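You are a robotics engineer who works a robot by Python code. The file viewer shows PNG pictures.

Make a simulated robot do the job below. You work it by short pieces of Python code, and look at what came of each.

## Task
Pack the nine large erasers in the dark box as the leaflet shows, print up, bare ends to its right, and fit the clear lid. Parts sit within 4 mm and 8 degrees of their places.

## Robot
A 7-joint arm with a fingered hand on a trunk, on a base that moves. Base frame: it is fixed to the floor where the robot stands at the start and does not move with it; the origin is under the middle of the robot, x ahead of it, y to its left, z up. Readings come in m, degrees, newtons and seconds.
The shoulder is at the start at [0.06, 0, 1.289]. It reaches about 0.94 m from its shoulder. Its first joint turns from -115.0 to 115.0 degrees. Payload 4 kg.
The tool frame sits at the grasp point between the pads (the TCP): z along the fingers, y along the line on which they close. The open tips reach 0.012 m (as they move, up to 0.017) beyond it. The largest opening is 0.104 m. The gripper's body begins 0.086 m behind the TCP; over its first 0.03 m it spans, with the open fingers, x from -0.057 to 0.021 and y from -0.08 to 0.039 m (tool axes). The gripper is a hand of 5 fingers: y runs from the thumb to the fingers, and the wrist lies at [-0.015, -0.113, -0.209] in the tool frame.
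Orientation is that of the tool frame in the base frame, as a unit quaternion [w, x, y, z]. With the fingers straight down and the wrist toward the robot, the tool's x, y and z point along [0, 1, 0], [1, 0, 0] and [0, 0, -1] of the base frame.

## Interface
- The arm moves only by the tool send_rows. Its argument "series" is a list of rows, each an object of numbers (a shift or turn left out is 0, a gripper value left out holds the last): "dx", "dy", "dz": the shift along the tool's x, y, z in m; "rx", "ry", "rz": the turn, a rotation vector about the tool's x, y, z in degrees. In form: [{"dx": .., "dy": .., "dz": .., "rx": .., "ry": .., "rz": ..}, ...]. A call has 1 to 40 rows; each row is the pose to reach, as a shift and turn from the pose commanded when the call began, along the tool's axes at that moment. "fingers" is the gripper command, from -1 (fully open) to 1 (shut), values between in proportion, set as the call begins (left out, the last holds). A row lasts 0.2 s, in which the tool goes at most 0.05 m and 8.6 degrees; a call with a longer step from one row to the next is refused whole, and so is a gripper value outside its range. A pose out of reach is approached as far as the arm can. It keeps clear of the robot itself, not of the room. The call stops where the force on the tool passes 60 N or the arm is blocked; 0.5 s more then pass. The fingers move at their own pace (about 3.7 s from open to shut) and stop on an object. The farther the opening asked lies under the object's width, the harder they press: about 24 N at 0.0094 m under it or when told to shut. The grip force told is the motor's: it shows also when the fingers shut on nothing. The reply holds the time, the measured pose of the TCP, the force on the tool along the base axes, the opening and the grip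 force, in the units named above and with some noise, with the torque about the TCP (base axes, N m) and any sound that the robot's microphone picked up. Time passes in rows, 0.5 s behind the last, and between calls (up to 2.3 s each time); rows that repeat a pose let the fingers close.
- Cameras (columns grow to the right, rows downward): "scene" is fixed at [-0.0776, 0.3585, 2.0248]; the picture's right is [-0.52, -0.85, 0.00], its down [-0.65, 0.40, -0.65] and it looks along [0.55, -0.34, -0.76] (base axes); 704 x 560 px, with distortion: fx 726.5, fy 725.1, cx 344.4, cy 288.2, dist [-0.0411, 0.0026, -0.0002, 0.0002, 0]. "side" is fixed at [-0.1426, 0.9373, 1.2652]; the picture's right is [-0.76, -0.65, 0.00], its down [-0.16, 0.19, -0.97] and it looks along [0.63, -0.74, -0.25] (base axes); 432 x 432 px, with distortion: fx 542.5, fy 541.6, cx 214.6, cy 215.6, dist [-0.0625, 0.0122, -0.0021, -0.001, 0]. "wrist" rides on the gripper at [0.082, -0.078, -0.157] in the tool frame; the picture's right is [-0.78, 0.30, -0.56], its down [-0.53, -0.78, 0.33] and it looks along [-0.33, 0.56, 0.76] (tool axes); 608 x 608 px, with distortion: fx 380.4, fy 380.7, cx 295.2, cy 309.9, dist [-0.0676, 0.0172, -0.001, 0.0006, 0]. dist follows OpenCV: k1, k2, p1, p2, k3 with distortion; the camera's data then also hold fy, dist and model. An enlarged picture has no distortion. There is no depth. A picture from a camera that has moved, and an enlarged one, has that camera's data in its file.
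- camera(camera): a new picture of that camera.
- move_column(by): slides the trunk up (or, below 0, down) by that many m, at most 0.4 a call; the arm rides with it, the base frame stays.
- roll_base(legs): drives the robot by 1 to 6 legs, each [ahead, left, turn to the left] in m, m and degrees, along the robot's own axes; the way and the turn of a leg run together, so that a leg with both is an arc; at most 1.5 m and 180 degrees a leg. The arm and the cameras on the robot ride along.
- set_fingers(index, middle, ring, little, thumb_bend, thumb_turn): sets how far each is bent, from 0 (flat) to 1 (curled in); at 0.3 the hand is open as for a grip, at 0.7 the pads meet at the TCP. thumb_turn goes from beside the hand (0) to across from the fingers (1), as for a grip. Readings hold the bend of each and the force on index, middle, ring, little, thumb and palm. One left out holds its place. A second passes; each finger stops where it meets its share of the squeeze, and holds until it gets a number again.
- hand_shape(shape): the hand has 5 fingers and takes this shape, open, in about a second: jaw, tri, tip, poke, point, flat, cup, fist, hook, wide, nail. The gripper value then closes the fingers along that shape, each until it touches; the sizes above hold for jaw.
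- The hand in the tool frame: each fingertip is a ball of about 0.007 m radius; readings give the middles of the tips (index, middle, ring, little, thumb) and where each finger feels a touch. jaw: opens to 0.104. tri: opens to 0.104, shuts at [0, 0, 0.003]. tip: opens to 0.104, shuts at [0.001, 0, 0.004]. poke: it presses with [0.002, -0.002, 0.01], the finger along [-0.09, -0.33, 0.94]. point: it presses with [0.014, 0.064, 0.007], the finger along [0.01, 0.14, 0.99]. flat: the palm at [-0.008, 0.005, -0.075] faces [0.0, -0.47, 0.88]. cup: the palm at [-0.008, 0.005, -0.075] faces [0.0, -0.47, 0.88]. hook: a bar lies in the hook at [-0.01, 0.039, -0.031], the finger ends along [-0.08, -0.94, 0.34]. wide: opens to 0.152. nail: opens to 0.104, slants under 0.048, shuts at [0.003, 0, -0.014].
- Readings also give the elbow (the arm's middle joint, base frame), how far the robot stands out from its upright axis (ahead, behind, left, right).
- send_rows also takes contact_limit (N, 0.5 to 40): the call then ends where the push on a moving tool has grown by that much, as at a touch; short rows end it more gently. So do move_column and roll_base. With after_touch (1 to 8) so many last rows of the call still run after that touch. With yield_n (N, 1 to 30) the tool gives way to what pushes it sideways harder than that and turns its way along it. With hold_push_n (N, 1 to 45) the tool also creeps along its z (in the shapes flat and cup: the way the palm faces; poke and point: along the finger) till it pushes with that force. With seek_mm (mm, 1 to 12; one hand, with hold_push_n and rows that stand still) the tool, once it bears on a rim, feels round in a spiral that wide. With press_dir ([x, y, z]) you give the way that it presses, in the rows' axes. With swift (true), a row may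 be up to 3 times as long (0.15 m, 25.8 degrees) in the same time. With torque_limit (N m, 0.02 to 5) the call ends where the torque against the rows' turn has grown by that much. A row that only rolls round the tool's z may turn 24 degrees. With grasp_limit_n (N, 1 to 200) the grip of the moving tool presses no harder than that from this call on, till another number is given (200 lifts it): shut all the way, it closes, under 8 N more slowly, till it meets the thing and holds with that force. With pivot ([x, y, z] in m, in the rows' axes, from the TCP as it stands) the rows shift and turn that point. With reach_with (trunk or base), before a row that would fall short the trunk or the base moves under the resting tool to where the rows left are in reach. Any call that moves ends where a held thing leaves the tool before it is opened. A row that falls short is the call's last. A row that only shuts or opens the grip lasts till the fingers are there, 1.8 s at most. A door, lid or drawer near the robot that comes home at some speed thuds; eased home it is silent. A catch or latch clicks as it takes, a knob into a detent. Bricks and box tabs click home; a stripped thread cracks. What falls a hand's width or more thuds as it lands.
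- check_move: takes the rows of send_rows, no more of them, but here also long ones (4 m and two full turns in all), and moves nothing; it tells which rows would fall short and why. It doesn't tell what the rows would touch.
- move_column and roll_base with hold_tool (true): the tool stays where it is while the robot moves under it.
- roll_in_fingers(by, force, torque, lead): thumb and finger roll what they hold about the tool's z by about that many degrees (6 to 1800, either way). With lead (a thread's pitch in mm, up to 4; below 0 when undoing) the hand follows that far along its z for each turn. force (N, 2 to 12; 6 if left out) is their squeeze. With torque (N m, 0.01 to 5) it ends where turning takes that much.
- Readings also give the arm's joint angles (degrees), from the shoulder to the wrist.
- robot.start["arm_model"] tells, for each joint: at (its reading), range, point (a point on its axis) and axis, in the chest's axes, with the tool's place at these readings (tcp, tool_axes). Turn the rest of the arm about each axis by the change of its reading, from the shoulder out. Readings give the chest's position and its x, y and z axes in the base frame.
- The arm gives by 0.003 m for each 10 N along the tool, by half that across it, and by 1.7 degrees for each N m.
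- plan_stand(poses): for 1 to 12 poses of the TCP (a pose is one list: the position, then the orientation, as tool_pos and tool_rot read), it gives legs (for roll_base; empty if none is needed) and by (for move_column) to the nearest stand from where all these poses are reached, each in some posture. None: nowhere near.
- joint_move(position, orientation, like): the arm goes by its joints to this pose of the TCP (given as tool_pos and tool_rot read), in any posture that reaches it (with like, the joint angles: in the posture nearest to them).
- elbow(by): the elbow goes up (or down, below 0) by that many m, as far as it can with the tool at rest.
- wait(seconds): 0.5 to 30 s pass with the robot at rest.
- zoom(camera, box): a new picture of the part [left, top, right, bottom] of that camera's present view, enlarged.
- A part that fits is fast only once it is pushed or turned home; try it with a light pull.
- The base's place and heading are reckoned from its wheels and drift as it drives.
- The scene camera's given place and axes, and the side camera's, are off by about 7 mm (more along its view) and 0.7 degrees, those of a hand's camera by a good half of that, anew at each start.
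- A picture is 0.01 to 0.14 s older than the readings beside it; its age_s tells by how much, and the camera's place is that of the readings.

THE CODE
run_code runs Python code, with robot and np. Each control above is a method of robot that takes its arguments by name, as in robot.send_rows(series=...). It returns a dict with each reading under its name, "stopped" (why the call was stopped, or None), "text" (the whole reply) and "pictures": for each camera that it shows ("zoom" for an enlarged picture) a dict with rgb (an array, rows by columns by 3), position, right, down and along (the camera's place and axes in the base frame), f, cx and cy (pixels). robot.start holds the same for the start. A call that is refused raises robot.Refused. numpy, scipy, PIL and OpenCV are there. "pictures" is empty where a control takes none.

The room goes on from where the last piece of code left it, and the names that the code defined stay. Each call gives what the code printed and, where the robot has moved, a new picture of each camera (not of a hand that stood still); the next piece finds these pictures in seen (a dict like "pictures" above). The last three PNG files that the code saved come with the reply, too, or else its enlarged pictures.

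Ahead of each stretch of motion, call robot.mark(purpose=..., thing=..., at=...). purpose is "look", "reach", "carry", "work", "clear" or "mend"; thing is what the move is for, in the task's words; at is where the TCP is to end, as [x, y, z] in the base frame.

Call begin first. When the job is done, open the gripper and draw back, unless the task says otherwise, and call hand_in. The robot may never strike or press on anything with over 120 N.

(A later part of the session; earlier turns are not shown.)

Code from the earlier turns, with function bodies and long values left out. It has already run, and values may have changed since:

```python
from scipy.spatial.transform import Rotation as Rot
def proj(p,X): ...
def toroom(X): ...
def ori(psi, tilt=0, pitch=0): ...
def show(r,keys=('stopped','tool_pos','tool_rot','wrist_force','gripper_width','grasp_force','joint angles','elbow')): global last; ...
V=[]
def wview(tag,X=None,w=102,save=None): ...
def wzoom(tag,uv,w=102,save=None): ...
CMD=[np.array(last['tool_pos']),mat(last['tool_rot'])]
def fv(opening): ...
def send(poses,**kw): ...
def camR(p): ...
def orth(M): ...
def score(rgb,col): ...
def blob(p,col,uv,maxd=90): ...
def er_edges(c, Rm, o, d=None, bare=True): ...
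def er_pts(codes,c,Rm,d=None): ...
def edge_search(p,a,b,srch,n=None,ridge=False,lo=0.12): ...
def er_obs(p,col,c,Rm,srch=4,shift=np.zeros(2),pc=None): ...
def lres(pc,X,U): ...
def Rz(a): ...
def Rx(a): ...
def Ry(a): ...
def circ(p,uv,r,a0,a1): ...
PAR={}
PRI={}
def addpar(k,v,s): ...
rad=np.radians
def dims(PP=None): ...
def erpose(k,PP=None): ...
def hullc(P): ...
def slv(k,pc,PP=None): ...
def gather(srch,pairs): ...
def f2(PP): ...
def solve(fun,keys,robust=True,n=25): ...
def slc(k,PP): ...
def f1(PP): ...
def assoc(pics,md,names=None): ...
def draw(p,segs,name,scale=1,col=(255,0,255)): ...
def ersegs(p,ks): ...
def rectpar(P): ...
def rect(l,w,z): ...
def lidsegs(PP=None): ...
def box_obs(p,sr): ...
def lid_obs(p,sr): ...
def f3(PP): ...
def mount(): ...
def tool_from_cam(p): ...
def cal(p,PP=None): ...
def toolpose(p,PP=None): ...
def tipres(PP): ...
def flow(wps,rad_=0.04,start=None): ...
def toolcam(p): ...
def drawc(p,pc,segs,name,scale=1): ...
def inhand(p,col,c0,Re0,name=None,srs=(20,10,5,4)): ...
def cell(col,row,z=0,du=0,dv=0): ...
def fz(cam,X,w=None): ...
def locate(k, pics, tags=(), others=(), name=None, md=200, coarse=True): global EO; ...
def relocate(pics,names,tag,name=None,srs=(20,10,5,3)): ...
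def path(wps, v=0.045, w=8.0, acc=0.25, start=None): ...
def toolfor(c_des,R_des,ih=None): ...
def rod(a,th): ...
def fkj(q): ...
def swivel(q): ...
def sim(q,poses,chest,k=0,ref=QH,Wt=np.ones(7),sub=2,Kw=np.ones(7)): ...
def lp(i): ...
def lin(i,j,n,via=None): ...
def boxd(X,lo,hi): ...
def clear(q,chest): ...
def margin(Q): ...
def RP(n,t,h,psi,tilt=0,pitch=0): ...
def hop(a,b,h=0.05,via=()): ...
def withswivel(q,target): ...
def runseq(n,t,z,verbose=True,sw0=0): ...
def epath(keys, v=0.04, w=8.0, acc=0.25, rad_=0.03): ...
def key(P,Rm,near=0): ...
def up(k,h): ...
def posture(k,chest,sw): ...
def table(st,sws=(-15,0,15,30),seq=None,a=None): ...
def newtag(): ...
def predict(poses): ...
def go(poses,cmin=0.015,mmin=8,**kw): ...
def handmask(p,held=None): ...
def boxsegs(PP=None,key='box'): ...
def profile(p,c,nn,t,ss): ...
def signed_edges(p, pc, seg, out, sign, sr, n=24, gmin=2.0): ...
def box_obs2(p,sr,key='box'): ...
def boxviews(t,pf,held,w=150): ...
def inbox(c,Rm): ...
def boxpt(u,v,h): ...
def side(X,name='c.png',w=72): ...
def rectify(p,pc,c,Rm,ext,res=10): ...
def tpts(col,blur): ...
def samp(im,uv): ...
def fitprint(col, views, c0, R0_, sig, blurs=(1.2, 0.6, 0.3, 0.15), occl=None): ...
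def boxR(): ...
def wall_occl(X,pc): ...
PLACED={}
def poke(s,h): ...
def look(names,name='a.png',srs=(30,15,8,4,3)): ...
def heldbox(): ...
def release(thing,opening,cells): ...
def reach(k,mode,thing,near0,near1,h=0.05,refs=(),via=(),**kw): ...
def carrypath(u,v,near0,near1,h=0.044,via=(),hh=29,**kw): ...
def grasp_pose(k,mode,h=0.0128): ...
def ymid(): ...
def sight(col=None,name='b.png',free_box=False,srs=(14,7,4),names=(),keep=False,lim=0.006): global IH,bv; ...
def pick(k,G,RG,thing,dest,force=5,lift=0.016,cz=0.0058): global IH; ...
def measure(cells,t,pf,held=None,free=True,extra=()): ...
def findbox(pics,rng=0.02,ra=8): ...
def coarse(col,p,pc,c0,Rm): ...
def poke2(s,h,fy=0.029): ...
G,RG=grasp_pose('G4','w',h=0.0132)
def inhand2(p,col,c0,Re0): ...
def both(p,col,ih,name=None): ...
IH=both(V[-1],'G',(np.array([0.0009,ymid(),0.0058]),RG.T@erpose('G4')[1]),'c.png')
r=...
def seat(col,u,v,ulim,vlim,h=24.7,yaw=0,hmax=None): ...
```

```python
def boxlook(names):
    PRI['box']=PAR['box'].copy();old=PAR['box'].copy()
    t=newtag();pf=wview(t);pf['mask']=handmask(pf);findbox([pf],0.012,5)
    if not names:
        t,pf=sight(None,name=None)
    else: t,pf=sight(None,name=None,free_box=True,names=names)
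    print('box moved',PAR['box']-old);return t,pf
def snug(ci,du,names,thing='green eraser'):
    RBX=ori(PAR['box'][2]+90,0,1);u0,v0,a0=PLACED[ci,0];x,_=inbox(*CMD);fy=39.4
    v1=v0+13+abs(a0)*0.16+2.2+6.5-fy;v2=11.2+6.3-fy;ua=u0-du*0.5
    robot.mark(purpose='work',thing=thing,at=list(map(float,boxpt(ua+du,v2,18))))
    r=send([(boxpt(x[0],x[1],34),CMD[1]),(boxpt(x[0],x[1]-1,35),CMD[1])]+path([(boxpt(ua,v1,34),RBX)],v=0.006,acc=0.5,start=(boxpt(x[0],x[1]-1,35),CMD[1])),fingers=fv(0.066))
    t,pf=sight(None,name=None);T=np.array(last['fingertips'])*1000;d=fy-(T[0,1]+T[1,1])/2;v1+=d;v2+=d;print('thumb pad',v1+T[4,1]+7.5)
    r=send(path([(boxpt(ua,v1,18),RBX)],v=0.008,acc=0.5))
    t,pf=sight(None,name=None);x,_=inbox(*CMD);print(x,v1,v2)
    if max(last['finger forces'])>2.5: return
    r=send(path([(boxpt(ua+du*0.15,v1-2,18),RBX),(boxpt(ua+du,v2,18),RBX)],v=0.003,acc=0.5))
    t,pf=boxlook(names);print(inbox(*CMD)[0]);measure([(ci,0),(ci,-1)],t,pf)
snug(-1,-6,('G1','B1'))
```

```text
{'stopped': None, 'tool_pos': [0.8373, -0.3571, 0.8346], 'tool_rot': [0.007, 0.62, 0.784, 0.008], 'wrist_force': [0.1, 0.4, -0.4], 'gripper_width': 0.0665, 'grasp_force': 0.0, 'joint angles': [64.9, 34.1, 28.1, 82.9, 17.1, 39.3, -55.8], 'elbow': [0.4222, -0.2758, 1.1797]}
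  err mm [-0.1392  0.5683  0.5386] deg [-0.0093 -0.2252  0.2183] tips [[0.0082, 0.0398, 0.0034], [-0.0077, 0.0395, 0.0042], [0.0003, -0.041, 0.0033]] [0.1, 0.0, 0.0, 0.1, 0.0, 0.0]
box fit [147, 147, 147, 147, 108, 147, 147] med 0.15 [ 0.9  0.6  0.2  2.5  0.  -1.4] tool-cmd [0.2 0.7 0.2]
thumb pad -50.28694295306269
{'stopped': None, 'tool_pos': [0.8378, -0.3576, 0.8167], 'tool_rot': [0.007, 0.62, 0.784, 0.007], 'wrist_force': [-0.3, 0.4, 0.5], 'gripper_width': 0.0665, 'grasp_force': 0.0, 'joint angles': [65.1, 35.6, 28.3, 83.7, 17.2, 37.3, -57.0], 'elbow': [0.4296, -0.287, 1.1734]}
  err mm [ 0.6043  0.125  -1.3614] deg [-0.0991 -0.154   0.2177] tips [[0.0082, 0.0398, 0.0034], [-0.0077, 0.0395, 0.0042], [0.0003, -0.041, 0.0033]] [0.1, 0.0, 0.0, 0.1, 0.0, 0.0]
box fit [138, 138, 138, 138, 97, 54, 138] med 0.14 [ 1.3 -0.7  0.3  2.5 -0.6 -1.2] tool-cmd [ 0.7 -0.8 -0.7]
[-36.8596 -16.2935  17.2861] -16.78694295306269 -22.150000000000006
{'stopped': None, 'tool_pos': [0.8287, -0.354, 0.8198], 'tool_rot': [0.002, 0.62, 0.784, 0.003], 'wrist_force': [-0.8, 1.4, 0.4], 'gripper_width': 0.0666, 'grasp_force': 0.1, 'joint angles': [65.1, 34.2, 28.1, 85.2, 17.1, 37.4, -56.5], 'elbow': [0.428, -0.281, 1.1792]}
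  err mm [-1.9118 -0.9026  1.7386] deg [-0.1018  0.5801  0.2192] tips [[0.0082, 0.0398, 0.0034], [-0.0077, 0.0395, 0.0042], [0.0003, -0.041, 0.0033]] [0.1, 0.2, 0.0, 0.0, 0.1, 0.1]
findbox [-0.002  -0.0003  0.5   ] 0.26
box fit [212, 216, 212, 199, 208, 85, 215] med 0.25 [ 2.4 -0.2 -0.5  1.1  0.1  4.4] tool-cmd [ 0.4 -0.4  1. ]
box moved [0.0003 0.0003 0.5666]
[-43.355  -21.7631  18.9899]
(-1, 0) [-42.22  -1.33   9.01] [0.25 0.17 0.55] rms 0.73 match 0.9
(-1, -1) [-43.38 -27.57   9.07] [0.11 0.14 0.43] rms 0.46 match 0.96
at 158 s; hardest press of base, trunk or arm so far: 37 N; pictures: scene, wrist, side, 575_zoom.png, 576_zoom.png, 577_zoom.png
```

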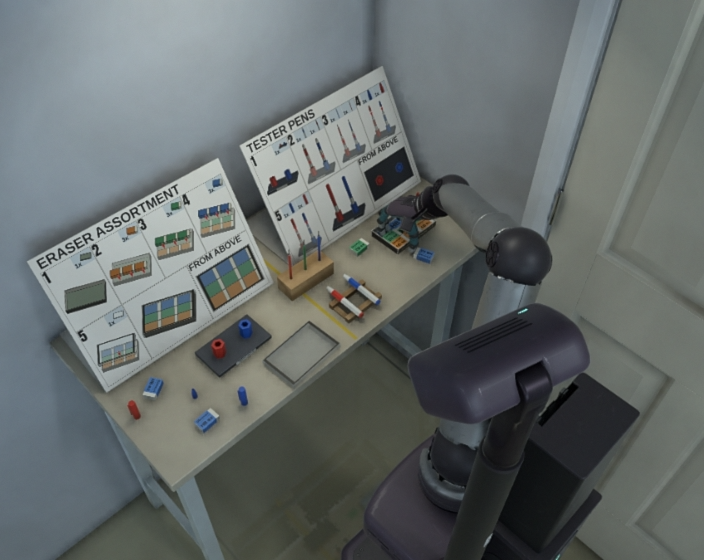

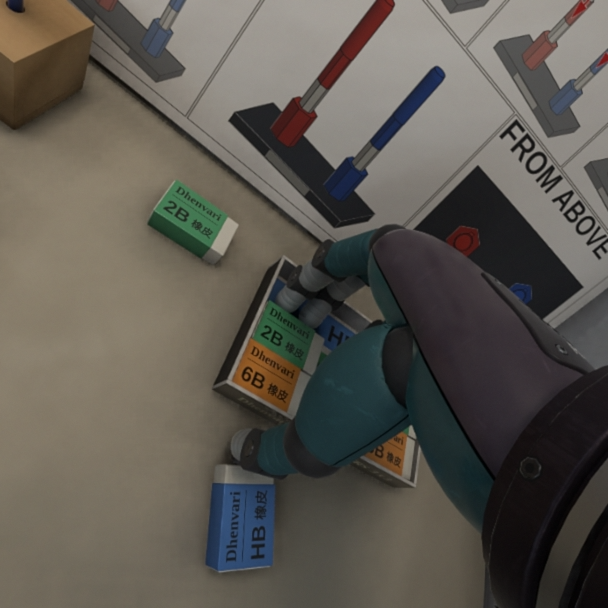

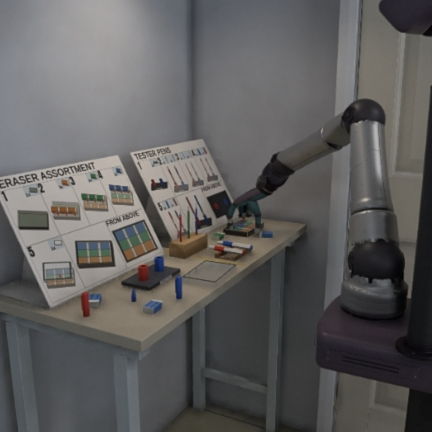

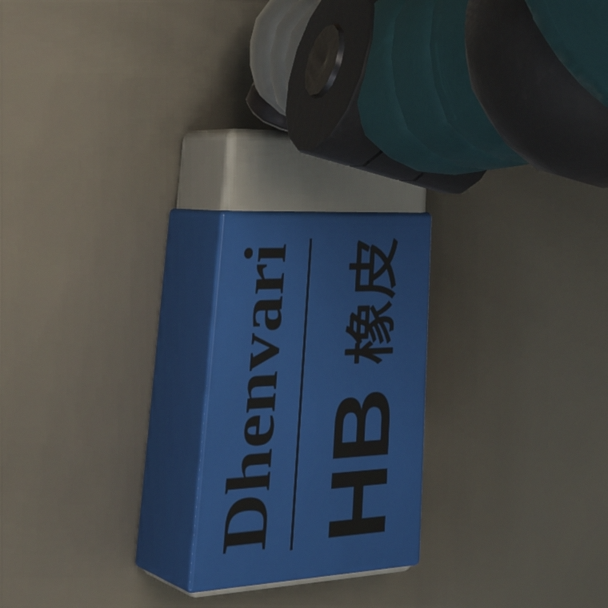

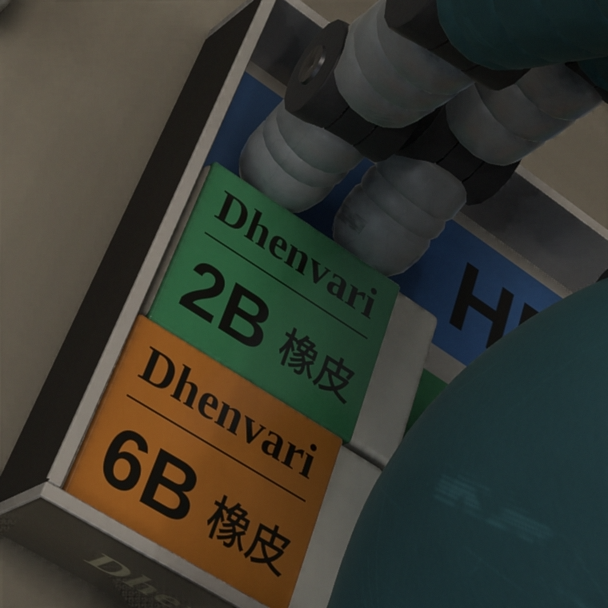

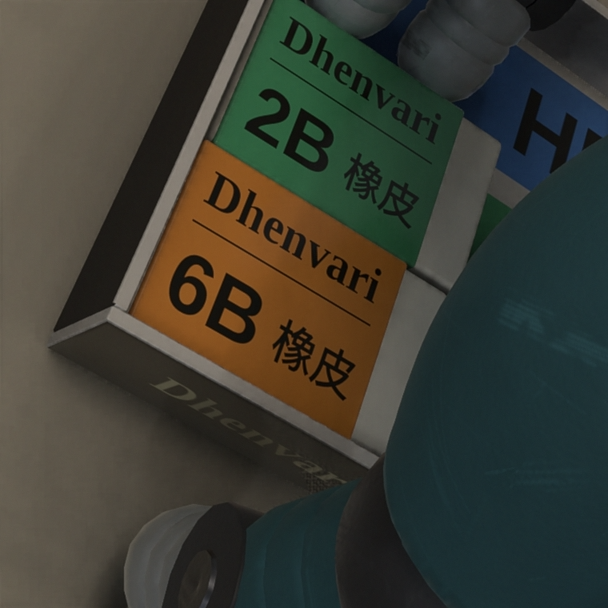

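```python
def liftout(thing):
    x,_=inbox(*CMD);Rm=CMD[1]
    robot.mark(purpose='clear',thing=thing,at=list(map(float,boxpt(x[0],x[1]+2.5,38))))
    return send([(boxpt(x[0],x[1]+2,x[2]+1),Rm),(boxpt(x[0],x[1]+2.6,x[2]+7),Rm),(boxpt(x[0],x[1]+2.6,38),Rm)])
liftout('green eraser')
G,RG,med=reach('G1','w','green eraser',0,0,h=0.042)
old=PAR['B1'].copy();s1=fz('scene',erpose('B1')[0]);s2=fz('side',erpose('B1')[0]);locate('B1',[s1,s2],coarse=False);print(PAR['B1']-old)
```

```text
{'stopped': None, 'tool_pos': [0.8291, -0.3519, 0.8393], 'tool_rot': [0.002, 0.62, 0.784, 0.003], 'wrist_force': [0.1, -0.5, -0.9], 'gripper_width': 0.0666, 'grasp_force': 0.1, 'joint angles': [64.7, 32.6, 27.8, 84.1, 16.9, 39.8, -55.1], 'elbow': [0.4207, -0.2744, 1.1846]}
  err mm [-4.4124  1.0265  1.2386] deg [-0.007   0.0653 -0.2456] tips [[0.0082, 0.0398, 0.0034], [-0.0077, 0.0395, 0.0042], [0.0003, -0.041, 0.0033]] [0.0, 0.0, 0.1, 0.1, 0.1, 0.1]
model: rows 6 clear (0.09, 'refill-cam') margin (48, 1) swivel -15 -> -15 min -15 [ 55.  32.  28.  86.  15.  33. -49.]
check: every row is in reach
{'stopped': None, 'tool_pos': [0.8644, -0.2679, 0.8328], 'tool_rot': [0.011, 0.61, 0.792, 0.015], 'wrist_force': [0.2, 0.2, 0.0], 'gripper_width': 0.039, 'grasp_force': 0.0, 'joint angles': [55.3, 31.6, 27.5, 87.0, 15.6, 33.0, -47.9], 'elbow': [0.4402, -0.25, 1.1847]}
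  err mm [-0.9096  1.4715  1.9386] deg [ 0.0827 -0.1137 -0.6574] tips [[0.0091, 0.0269, 0.0038], [-0.0083, 0.0268, 0.0046], [0.0003, -0.0276, 0.004]] [0.0, 0.2, 0.1, 0.1, 0.0, 0.0]
look [('G1', 40)] med 0.28 [ 1.2 -0.  -0.7 -0.5 -0.5  2.2] tool-cmd [0.1 1.3 1.5]
B1 [ 0.7677 -0.3811 33.1697] n [('scene', 'B1', 39), ('side', 'B1', 28)] med 0.19 []
[-0.0026 -0.0007  0.61  ]
at 161 s; hardest press of base, trunk or arm so far: 37 N; pictures: scene, wrist, side, b.png
```

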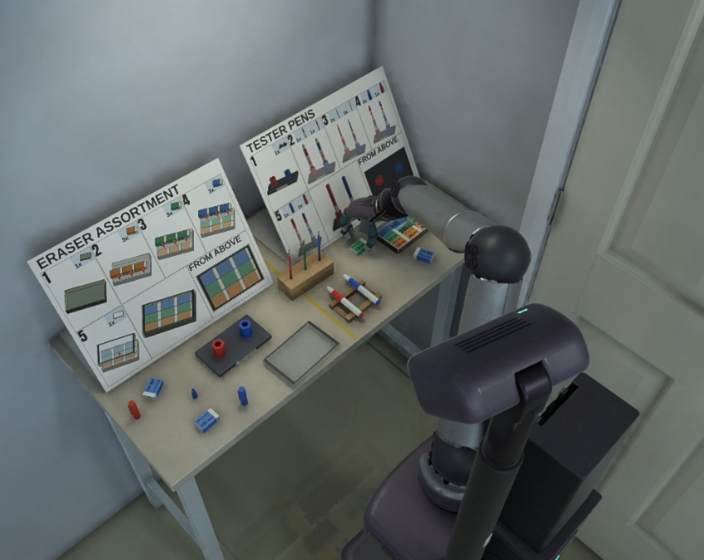

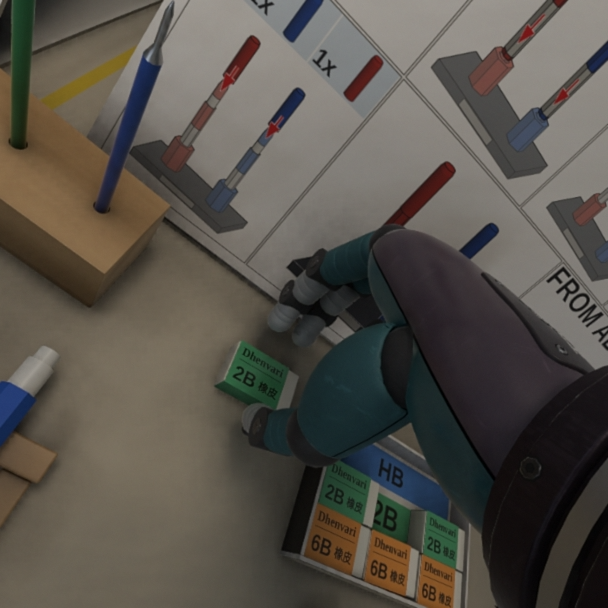

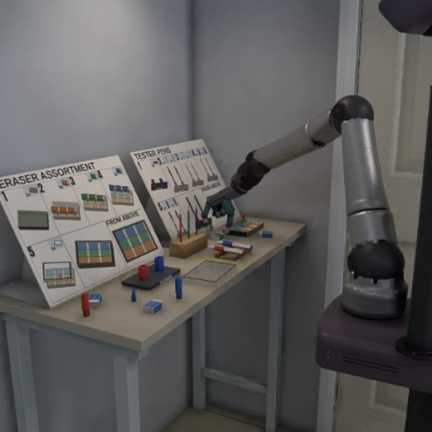

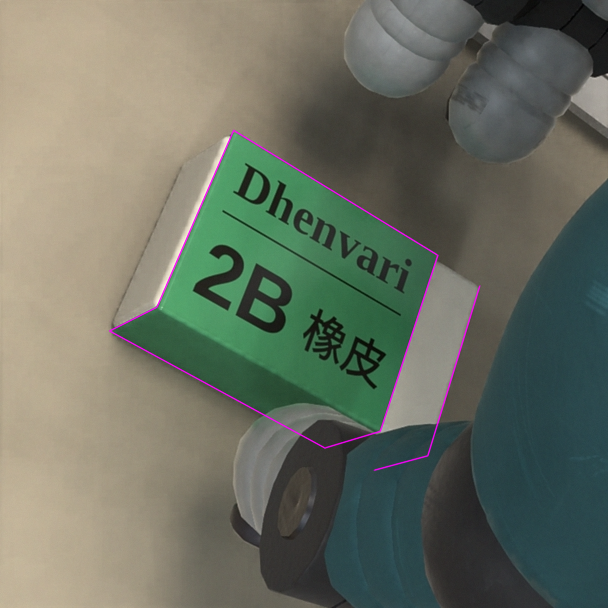

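```python
def boxfixed(find=True):
    pics=[fz('scene',boxpt(0,0,10)),fz('side',boxpt(0,0,10))];old=PAR['box'].copy()
    if find: findbox(pics[:1],0.012,5)
    PRI['box']=PAR['box'].copy()
    for sr in (5,3):
        bo=[(p,*box_obs(p,sr)) for p in pics]
        r,_=solve(lambda PP:np.concatenate([lres(cal(p,PP),boxsegs(PP)[I],U) for p,I,U in bo if len(I)])/0.6,['box'])
    print('box',PAR['box'],PAR['box']-old,len(r),np.median(np.abs(r)).round(2))
boxfixed()
def pick(k,G,RG,thing,dest,force=5,lift=0.016,cz=0.006):
    global IH
    r=send(path([(G+[0,0,0.0006],RG)],v=0.009,acc=0.5))
    c,Re=erpose(k);t=newtag();ih=inhand(wzoom(t,(278,378),140),k[0],RG.T@(c-G),RG.T@Re)
    dz=float(np.clip(ih[0][2]-cz,-0.0015,0.002));dx=float(np.clip(ih[0][0],-0.002,0.002))
    if max(r['finger forces'])>1: dz=min(dz,-0.0004)
    G2=CMD[0]-[0,0,dz]+RG[:,0]*dx;print('trim',round(dz*1000,2),round(dx*1000,2))
    r=send([(G2,RG),(G2,RG)],fingers=1,grasp_limit_n=force)
    if r['grasp_force']<force*0.6: r=send([tuple(CMD)]*2)
    robot.mark(purpose='carry',thing=thing,at=list(map(float,dest)))
    r=send(path([(G2+[0,0,lift],RG)],v=0.008,acc=0.5));print('touch',r.get('touch'))
    c0=np.array([ih[0][0]-dx,ymid(),cz]);t=newtag();IH=both(wzoom(t,(278,378),140),k[0],(c0,ih[1]),'a.png')
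    P,Rm=toolpose(V[-1]);CMD[0]=(CMD[0]+2*P)/3
    return r
r=pick('G1',G,RG,'green eraser',cell(0,0,0.03))
if r['grasp_force']>3 and abs(IH[0][2]-0.0058)<0.0015:
    r=go(carrypath(0.55,0.3,0,0,hh=31))
    t,pf=sight('G');measure([(-1,0),(0,-1)],t,pf,held=IH)
```

```text
findbox [-0.0007 -0.0009 -0.75  ] 0.25
box [  0.8617  -0.3906 -76.6119] [-0.0007 -0.0001 -0.2845] 236 0.39
{'stopped': None, 'tool_pos': [0.8649, -0.2686, 0.8136], 'tool_rot': [0.009, 0.604, 0.797, 0.014], 'wrist_force': [-0.3, 0.2, 2.2], 'gripper_width': 0.039, 'grasp_force': 0.1, 'joint angles': [55.9, 33.8, 28.3, 87.7, 15.7, 31.2, -50.1], 'elbow': [0.4437, -0.2592, 1.18]}
  err mm [-0.4096  0.7715  0.1386] deg [0.1151 0.1345 0.2386] tips [[0.0091, 0.0269, 0.0038], [-0.0083, 0.0268, 0.0046], [0.0003, -0.0276, 0.004]] [0.2, 0.1, 0.0, 0.0, 2.5, 0.0]
in hand mm [-0.14 -0.35  5.92] rot [0.06 0.14 0.25] n 53 med 0.2 sd [0.14 0.13 0.26] [0.46 0.27 0.13]
trim -0.4 -0.14
{'stopped': None, 'tool_pos': [0.8646, -0.2683, 0.8132], 'tool_rot': [0.009, 0.603, 0.798, 0.014], 'wrist_force': [-0.6, -0.5, 0.5], 'gripper_width': 0.0211, 'grasp_force': 5.0, 'joint angles': [55.9, 33.7, 28.3, 87.8, 15.8, 31.2, -50.1], 'elbow': [0.4437, -0.2592, 1.18]}
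  err mm [-0.7464  1.2049 -0.6614] deg [0.1123 0.1341 0.399 ] tips [[0.0084, 0.0169, 0.0041], [-0.0085, 0.0171, 0.0041], [0.0001, -0.0197, 0.0036]] [2.4, 2.7, 0.0, 0.1, 6.1, 0.0]
{'stopped': None, 'tool_pos': [0.864, -0.2696, 0.8297], 'tool_rot': [0.01, 0.603, 0.798, 0.014], 'wrist_force': [-0.4, -0.4, 0.2], 'gripper_width': 0.0211, 'grasp_force': 5.4, 'joint angles': [56.1, 32.3, 28.2, 87.0, 15.8, 33.3, -49.5], 'elbow': [0.4379, -0.2538, 1.1831]}
  err mm [-1.3464 -0.0951 -0.1614] deg [0.0429 0.043  0.3974] tips [[0.0084, 0.0169, 0.0041], [-0.0085, 0.0171, 0.0041], [0.0001, -0.0197, 0.0036]] [2.4, 2.6, 0.0, 0.0, 4.9, 0.1]
touch [[0.0085, 0.012, 0.0051], [-0.0079, 0.0112, 0.0041], None, None, [-0.0005, -0.0135, 0.0028]]
in hand mm [-0.04 -1.93  5.72] rot [0.89 0.73 1.53] n 40 med 0.11 sd [0.18 0.18 0.33] [0.57 0.31 0.15]
  by print mm [-0.31 -1.7   5.76] rot [-0.33 -0.27 -0.18] rms 0.57
model: rows 10 clear (0.061, 'frame-fore') margin (47, 1) swivel -15 -> -18 min -18 [ 65.  40.  28.  73.  16.  43. -59.]
check: every row is in reach
{'stopped': None, 'tool_pos': [0.8635, -0.3916, 0.8358], 'tool_rot': [0.022, 0.606, 0.795, 0.016], 'wrist_force': [-0.1, -0.4, 0.9], 'gripper_width': 0.0211, 'grasp_force': 4.7, 'joint angles': [66.0, 40.8, 30.0, 73.4, 14.4, 42.6, -58.1], 'elbow': [0.4388, -0.3119, 1.1532]}
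  err mm [-0.0509 -1.1503 -1.0825] deg [-0.0332 -0.2249  0.2976] tips [[0.0084, 0.0169, 0.0041], [-0.0085, 0.0171, 0.0041], [0.0001, -0.0197, 0.0036]] [2.4, 2.7, 0.0, 0.1, 5.0, 0.0]
in hand mm [ 0.06 -2.03  5.54] rot [0.17 0.28 0.06] n 39 med 0.11 sd [0.18 0.18 0.33] [0.55 0.31 0.14]
  by print mm [-0.31 -1.69  5.77] rot [-0.33 -0.44 -0.14] rms 0.61
box fit [187, 187, 187, 187, 123, 126, 187] med 0.19 [ 0.4 -0.6  0.3 -1.  -1.4 -1. ] tool-cmd [ 1.  -1.4 -0.8]
held eraser in box [ 2.07  0.89 30.31] [ 0.24 -0.09  0.23]
(-1, 0) [-42.35  -1.31   9.  ] [0.27 0.02 0.4 ] rms 0.33 match 0.94
(0, -1) [ -0.91 -26.86   9.06] [ 0.06 -0.04  1.52] rms 0.64 match 0.73
at 167 s; hardest press of base, trunk or arm so far: 37 N; pictures: scene, wrist, side, a.png, b.png
```

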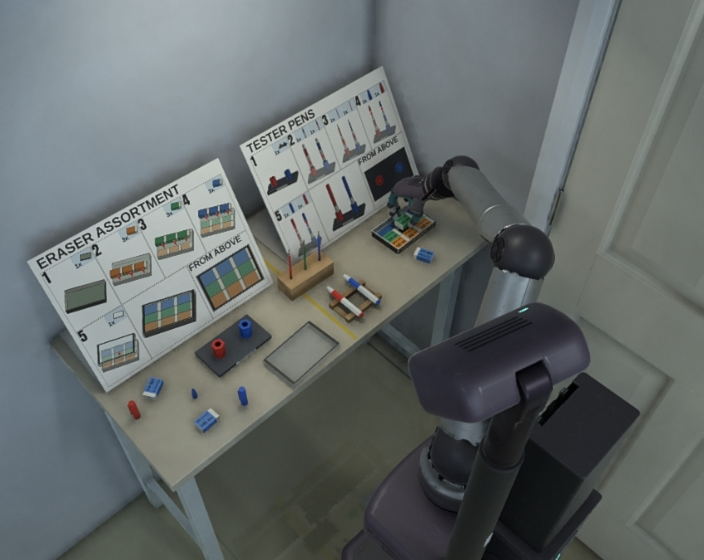

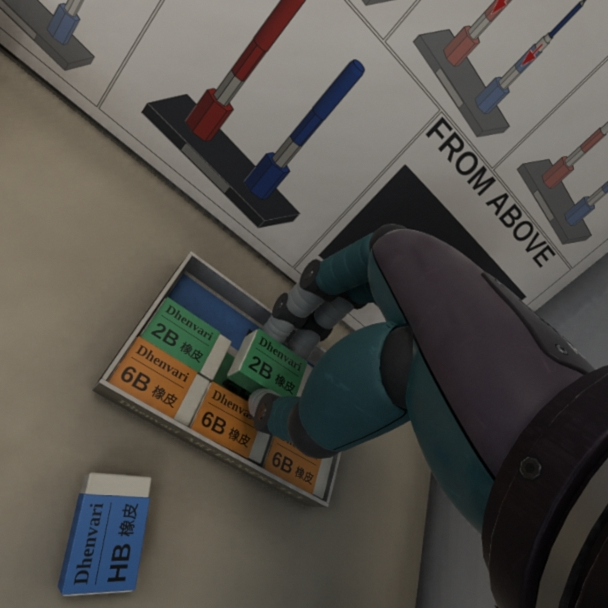

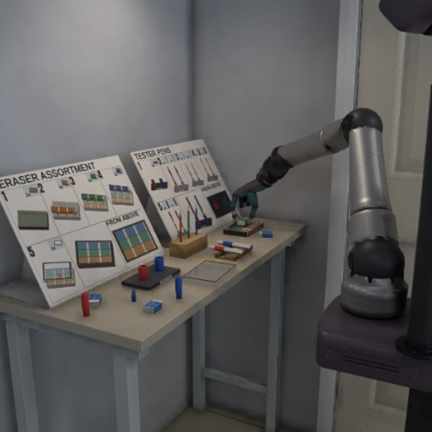

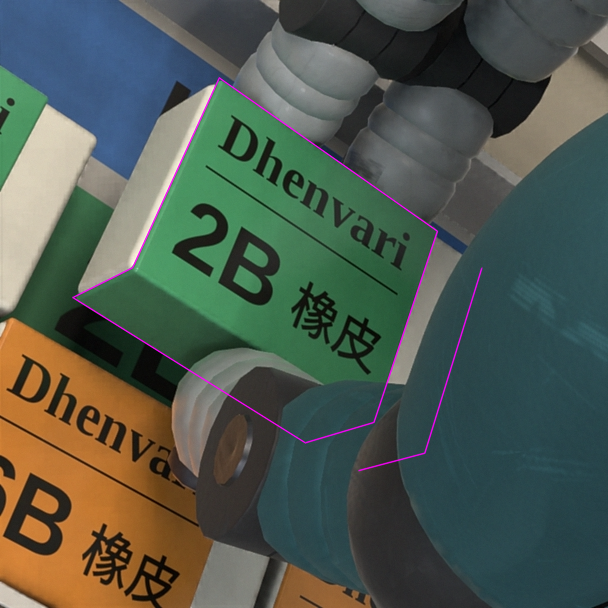

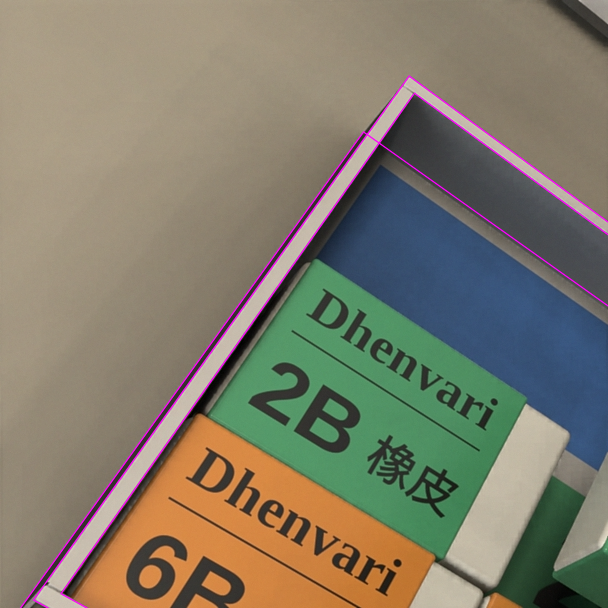

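```python
if seat('G',0.5,0.5,(0.0,1.0),(-0.2,1.8),yaw=0.7,h=24.3):
    t,pf=release('green eraser',0.031,[(0,0),(0,-1),(-1,0)])
side(cell(0,0,0.02));
```

```text
{'stopped': None, 'tool_pos': [0.8652, -0.3905, 0.8291], 'tool_rot': [0.02, 0.603, 0.798, 0.015], 'wrist_force': [-0.1, -0.4, 2.4], 'gripper_width': 0.0203, 'grasp_force': 5.1, 'joint angles': [66.0, 41.4, 30.1, 73.6, 14.3, 42.3, -58.7], 'elbow': [0.4434, -0.314, 1.151]}
  err mm [ 1.4167 -0.1267 -0.9937] deg [0.0531 0.054  0.0923] tips [[0.0084, 0.0169, 0.0041], [-0.0093, 0.016, 0.0042], [-0.0004, -0.0212, 0.0025]] [2.2, 2.7, 0.0, 0.0, 5.8, 0.0]
  by print mm [-0.62 -2.05  5.95] rot [-1.4  -1.15  0.4 ] rms 0.51
box fit [184, 102, 184, 184, 93, 123, 184] med 0.17 [ 0.8 -0.6  0.1  0.6 -1.5 -1.3] tool-cmd [ 1.4  0.1 -0.2]
held eraser in box [ 0.75  1.88 24.06] [0.05 0.07 0.7 ]
{'stopped': None, 'tool_pos': [0.8625, -0.3899, 0.8298], 'tool_rot': [0.02, 0.603, 0.798, 0.015], 'wrist_force': [0.1, -0.1, -0.2], 'gripper_width': 0.0202, 'grasp_force': 4.9, 'joint angles': [66.2, 41.2, 30.2, 73.9, 14.4, 42.2, -58.8], 'elbow': [0.4404, -0.3118, 1.1518]}
  err mm [-1.5643  0.4579 -0.2937] deg [0.0531 0.054  0.0923] tips [[0.0084, 0.0169, 0.0041], [-0.0093, 0.016, 0.0042], [-0.0004, -0.0212, 0.0025]] [2.2, 2.9, 0.0, 0.0, 5.5, 0.1]
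  by print mm [-0.76 -2.12  5.95] rot [-1.67 -1.18  0.03] rms 0.52
box fit [184, 184, 184, 184, 92, 130, 47] med 0.19 [ 1.6  0.   0.1 -0.2 -1.2  0.1] tool-cmd [-0.1  0.3 -0.1]
held eraser in box [ 0.2   0.75 24.15] [0.06 0.04 0.72]
{'stopped': None, 'tool_pos': [0.8625, -0.3899, 0.83], 'tool_rot': [0.02, 0.603, 0.798, 0.015], 'wrist_force': [0.5, -0.6, 0.7], 'gripper_width': 0.0301, 'grasp_force': 0.0, 'joint angles': [66.2, 41.2, 30.2, 73.9, 14.4, 42.2, -58.8], 'elbow': [0.4404, -0.3118, 1.1518]}
  err mm [-1.4515  0.1293  0.0496] deg [0.0002 0.1027 0.0761] tips [[0.0097, 0.0227, 0.0046], [-0.009, 0.0211, 0.0039], [-0.0008, -0.0273, 0.0024]] [0.0, 0.0, 0.0, 0.1, 0.7, 0.0]
box fit [185, 185, 185, 185, 93, 120, 123] med 0.19 [ 1.9  0.2  0.1 -0.2 -1.1  0.1] tool-cmd [0.3 0.2 0.2]
(0, 0) [1.05 1.6  9.2 ] [0.17 0.11 0.69] rms 0.72 match 0.87
(0, -1) [ -0.92 -27.06   9.13] [0.01 0.13 1.54] rms 0.57 match 0.71
(-1, 0) [-42.34  -1.32   8.97] [0.25 0.05 0.43] rms 0.33 match 0.92
at 170 s; hardest press of base, trunk or arm so far: 37 N; pictures: scene, wrist, side, a.png, c.png
```

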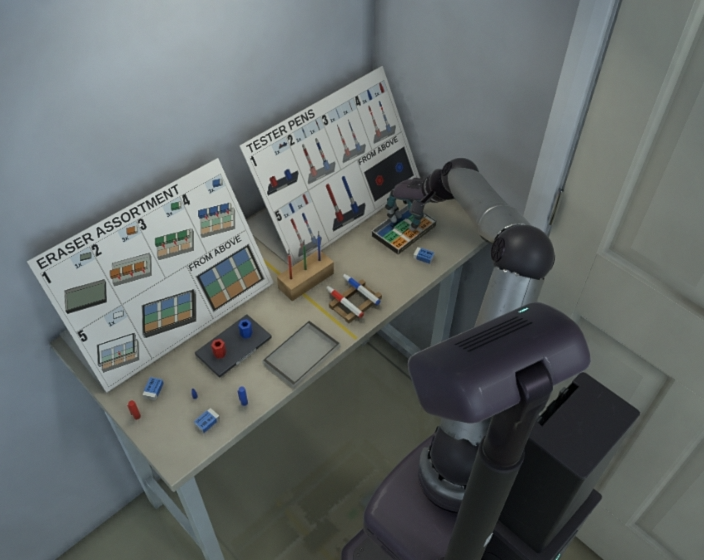

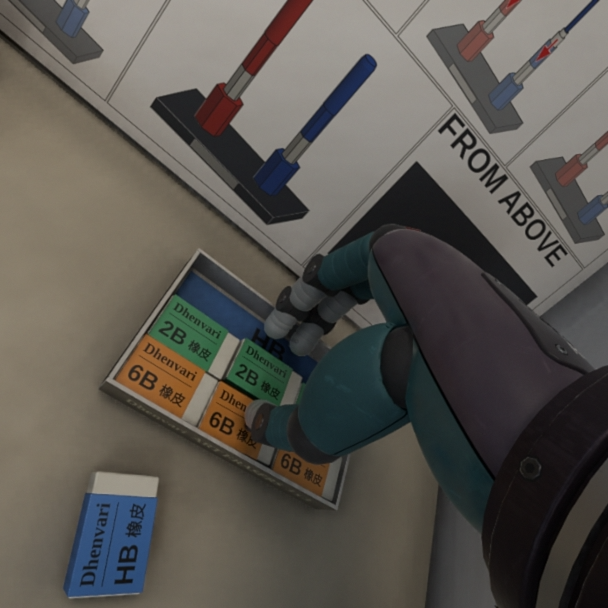

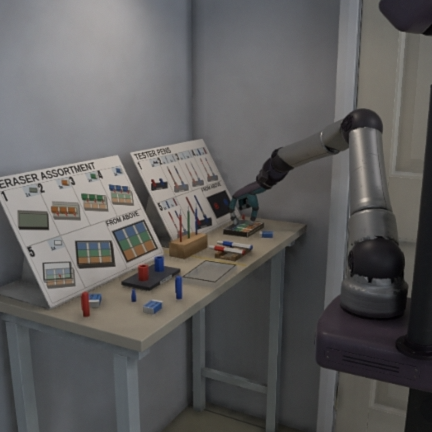

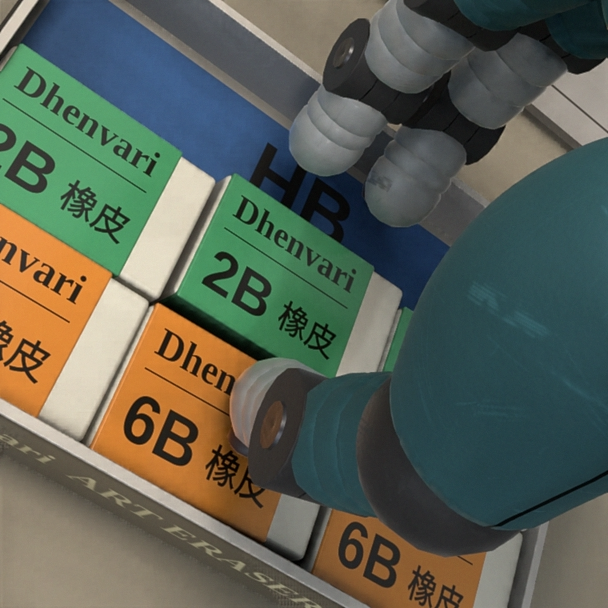

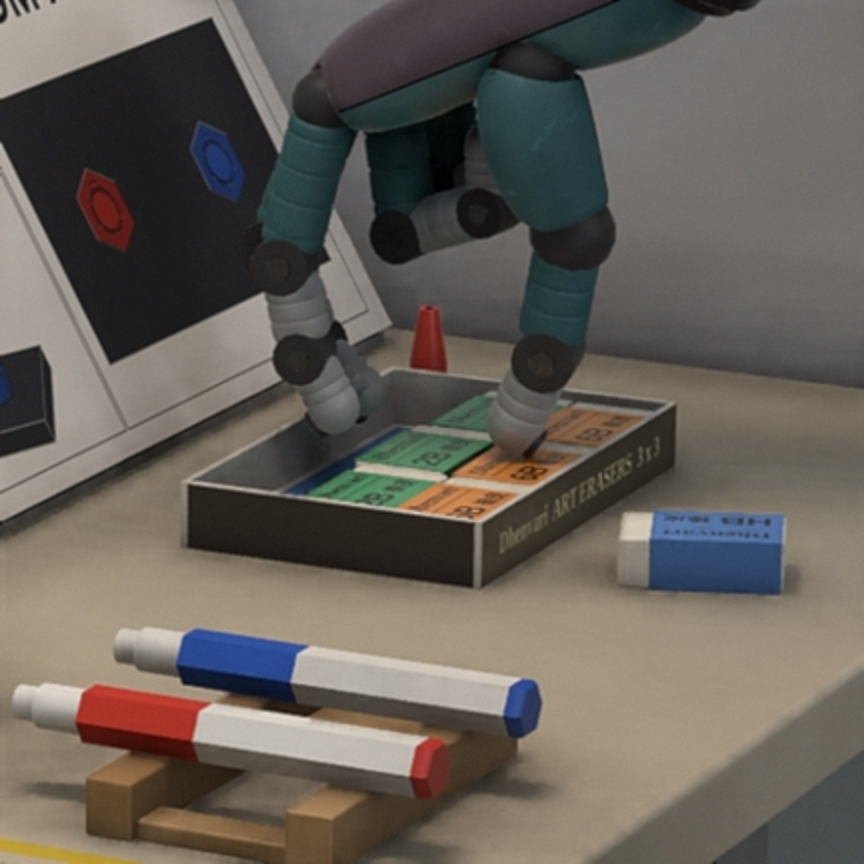

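```python
def snug(ci,du,thing='green eraser'):
    RBX=ori(PAR['box'][2]+90,0,1);u0,v0,a0=PLACED[ci,0];x,_=inbox(*CMD);fy=38.0
    v1=v0+13+abs(a0)*0.16+2.2+6.5-fy;v2=11.1+6.3-fy;ua=u0-du*0.5
    robot.mark(purpose='work',thing=thing,at=list(map(float,boxpt(ua+du,v2,18))))
    r=send([(boxpt(x[0],x[1],34.5),CMD[1])])
    r=send(path([(boxpt(ua,v1,34),RBX)],v=0.004,acc=0.5),fingers=fv(0.063))
    t,pf=sight(None,name=None);T=np.array(last['fingertips'])*1000;d=fy-(T[0,1]+T[1,1])/2;v1+=d;v2+=d;print('thumb pad',v1+T[4,1]+7.5)
    assert v1+T[4,1]+7.5<-44.5
    r=send(path([(boxpt(ua,v1,18),RBX)],v=0.008,acc=0.5))
    t,pf=sight(None,name=None);x,_=inbox(*CMD);print(x,v1,v2)
    if max(last['finger forces'])>2.5: return
    r=send(path([(boxpt(ua+du*0.15,v1-2,18),RBX),(boxpt(ua+du,v2,18),RBX)],v=0.003,acc=0.5))
    boxfixed();t,pf=sight(None,name=None);print(inbox(*CMD)[0]);measure([(ci,0),(ci,-1),(-1,0)],t,pf)
snug(0,0)
```

```text
{'stopped': None, 'tool_pos': [0.8627, -0.3903, 0.8348], 'tool_rot': [0.02, 0.603, 0.798, 0.015], 'wrist_force': [-0.1, 0.3, -0.9], 'gripper_width': 0.0299, 'grasp_force': 0.1, 'joint angles': [66.1, 40.9, 30.2, 73.5, 14.4, 42.8, -58.5], 'elbow': [0.4385, -0.3096, 1.1552]}
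  err mm [-1.5659 -0.4283  0.2386] deg [0.0109 0.088  0.0703] tips [[0.0097, 0.0227, 0.0046], [-0.0093, 0.0234, 0.0041], [-0.0003, -0.0244, 0.0026]] [0.0, 0.0, 0.1, 0.0, 0.0, 0.0]
{'stopped': None, 'tool_pos': [0.8448, -0.3955, 0.8345], 'tool_rot': [0.005, 0.62, 0.785, 0.006], 'wrist_force': [-0.1, -0.3, 0.3], 'gripper_width': 0.064, 'grasp_force': 0.2, 'joint angles': [66.6, 39.0, 28.6, 75.5, 14.1, 43.3, -56.3], 'elbow': [0.4331, -0.3013, 1.16]}
  err mm [-2.962  -0.47    0.4386] deg [-0.0473  0.0973  0.0077] tips [[0.0089, 0.038, 0.0041], [-0.0088, 0.0387, 0.0041], [-0.0004, -0.0388, 0.0024]] [0.0, 0.0, 0.1, 0.1, 0.0, 0.0]
box fit [145, 145, 145, 145, 64, 105, 113] med 0.16 [ 2.4 -0.6 -1.   1.4 -3.1 -0. ] tool-cmd [-0.7 -0.5 -0.6]
thumb pad -46.24160483806561
{'stopped': None, 'tool_pos': [0.8461, -0.3956, 0.8187], 'tool_rot': [0.005, 0.62, 0.785, 0.006], 'wrist_force': [0.0, 0.1, 0.1], 'gripper_width': 0.064, 'grasp_force': 0.0, 'joint angles': [66.6, 40.1, 28.7, 76.6, 14.2, 41.3, -57.1], 'elbow': [0.4366, -0.307, 1.1596]}
  err mm [-1.3215 -0.489   0.6386] deg [-0.0473  0.0973  0.0077] tips [[0.0089, 0.038, 0.0041], [-0.0088, 0.0387, 0.0041], [-0.0004, -0.0388, 0.0024]] [0.1, 0.1, 0.0, 0.1, 0.0, 0.0]
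box fit [147, 147, 147, 147, 68, 94, 109] med 0.19 [ 1.7  0.3  0.5 -0.8 -1.2 -0.6] tool-cmd [0.2 0.5 0.1]
[  0.6019 -14.661   18.1198] -14.941604838065608 -20.949999999999996
{'stopped': None, 'tool_pos': [0.8399, -0.3948, 0.817], 'tool_rot': [0.005, 0.62, 0.785, 0.006], 'wrist_force': [0.8, -0.9, 0.2], 'gripper_width': 0.0645, 'grasp_force': 0.1, 'joint angles': [67.5, 39.5, 29.1, 77.8, 14.5, 41.0, -57.8], 'elbow': [0.435, -0.3053, 1.1589]}
  err mm [-1.6764  1.7023 -1.0614] deg [-0.0473  0.0973  0.0077] tips [[0.0089, 0.038, 0.0041], [-0.0088, 0.0387, 0.0041], [-0.0004, -0.0388, 0.0024]] [0.2, 0.2, 0.0, 0.0, 0.0, 0.1]
findbox [-0.001  0.     0.5  ] 0.36
box [  0.8606  -0.3906 -76.5521] [-0.0011 -0.      0.0597] 249 0.4
box fit [180, 180, 180, 180, 80, 135, 180] med 0.16 [ 1.1  0.1  0.1  0.9 -1.7 -0.2] tool-cmd [-0.6  1.5 -0.5]
[ -0.354  -20.074   17.5114]
(0, 0) [ 0.66 -1.03  9.05] [0.27 0.16 1.36] rms 0.83 match 0.74
(0, -1) [ -1.   -27.25   8.99] [0.15 0.1  1.24] rms 0.39 match 0.81
(-1, 0) [-42.34  -1.22   8.79] [0.28 0.11 0.42] rms 0.22 match 0.92
at 175 s; hardest press of base, trunk or arm so far: 37 N; pictures: scene, wrist, side, 652_zoom.png, 653_zoom.png, 654_zoom.png
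```

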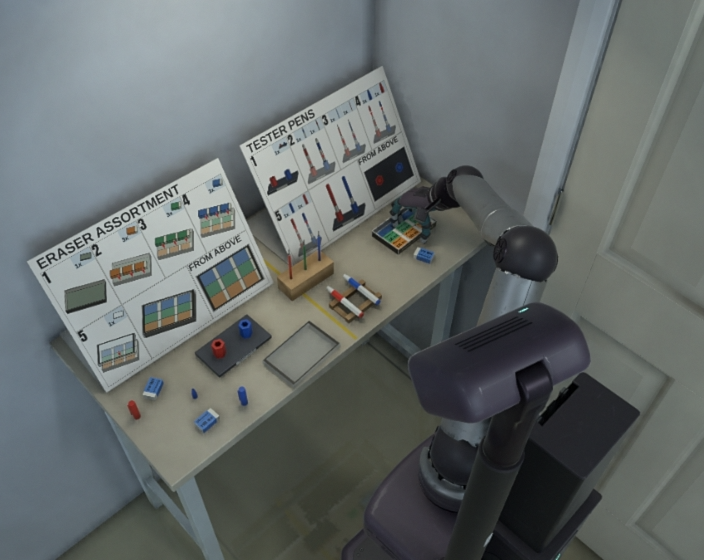

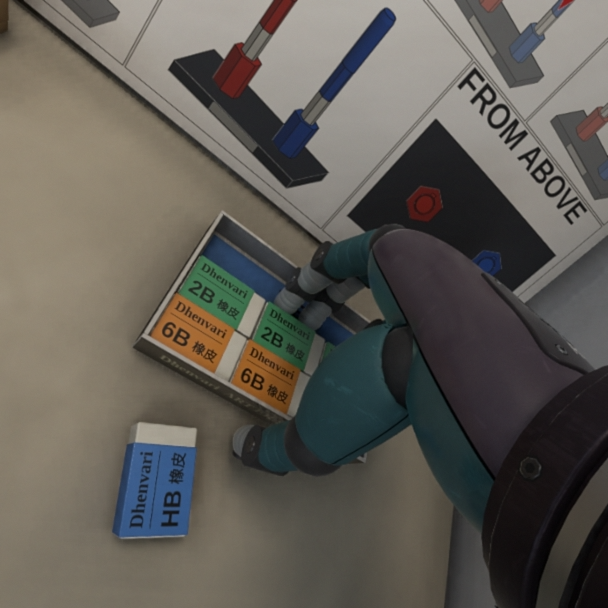

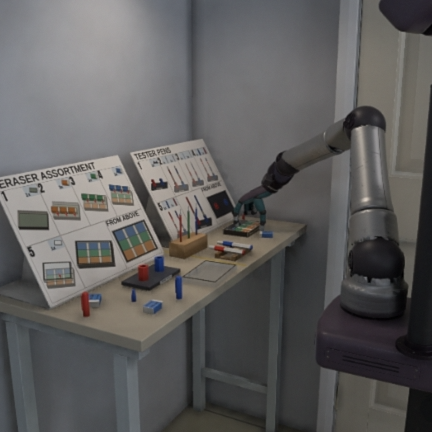

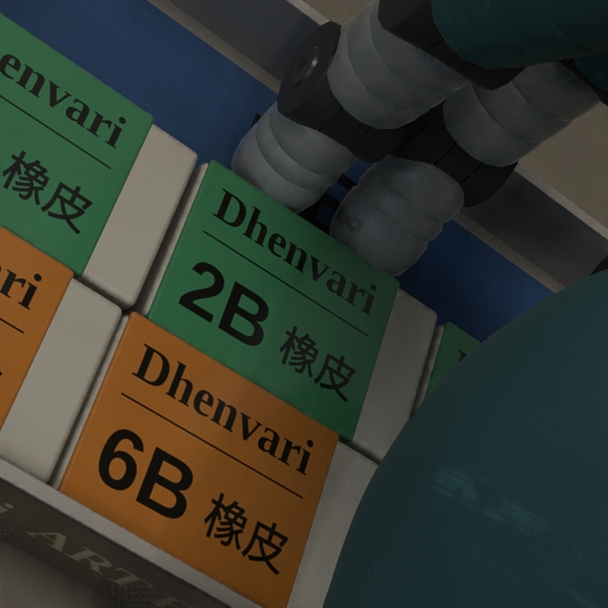

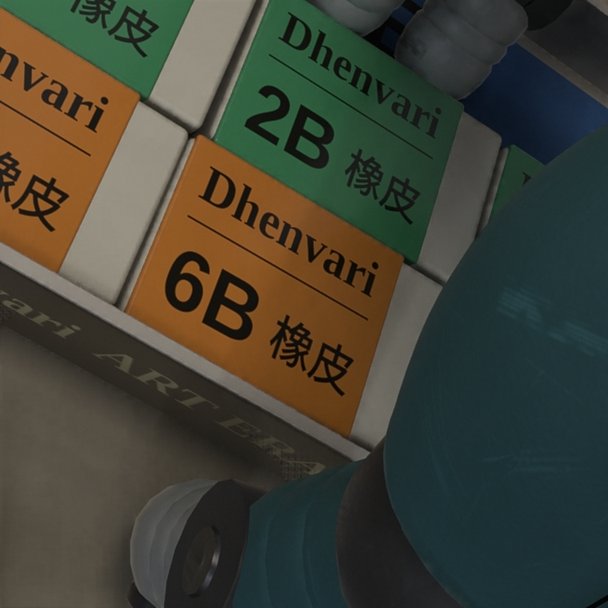

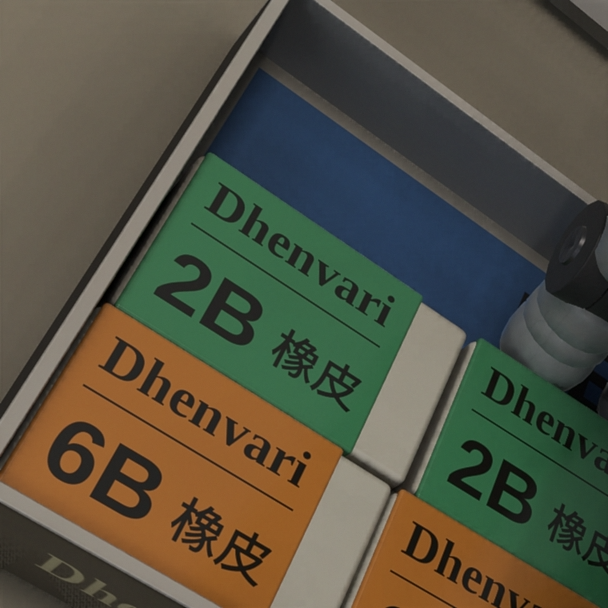

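```python
p=wzoom(t:=V[-1]['tag'],proj(cal(V[-1])|{k:V[0][k] for k in('f','cx','cy','fy','dist')},erpose('B1')[0])[0],140);locate('B1',[p],coarse=False)
liftout('green eraser')
G,RG=grasp_pose('B1','l');G=G+RG@[0,-0.003,0]*np.array([1,1,0])
robot.mark(purpose='reach',thing='blue eraser',at=list(map(float,G)))
k0=key(*CMD);k1=key(G+[0,0,0.020],RG)
ps=epath([k0,up(k1,0.042),k1],w=8,v=0.03,acc=0.25,rad_=0.012);c,m=predict(ps)
print(toroom(G+RG@[-0.009,0.032+0.0175,0]),toroom(boxsegs()[9]))
```

```text
B1 [ 0.7678 -0.3809 33.0841] n [('wrist', 'B1', 57)] med 0.65 []
{'stopped': None, 'tool_pos': [0.8429, -0.3955, 0.8376], 'tool_rot': [0.005, 0.62, 0.785, 0.006], 'wrist_force': [0.2, -0.3, -1.0], 'gripper_width': 0.0645, 'grasp_force': 0.1, 'joint angles': [66.9, 38.3, 28.7, 75.8, 14.3, 43.8, -56.4], 'elbow': [0.4322, -0.3009, 1.1616]}
  err mm [-0.6071 -1.1306 -0.4614] deg [ 0.0345  0.0216 -0.0165] tips [[0.0089, 0.038, 0.0041], [-0.0088, 0.0387, 0.0041], [-0.0004, -0.0388, 0.0024]] [0.0, 0.0, 0.1, 0.0, 0.0, 0.1]
model: rows 6 clear (0.008, 'frame-fore') margin (31, 1) swivel -18 -> -23 min -23 [ 81.  37.  39.  84.  18.  54. -80.]
[ 0.7101 -0.5351  0.8142] [[ 0.7084 -0.5066  0.8176]
 [ 0.7097 -0.64    0.8176]]
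at 176 s; hardest press of base, trunk or arm so far: 37 N; pictures: scene, wrist, side, 656_zoom.png
```

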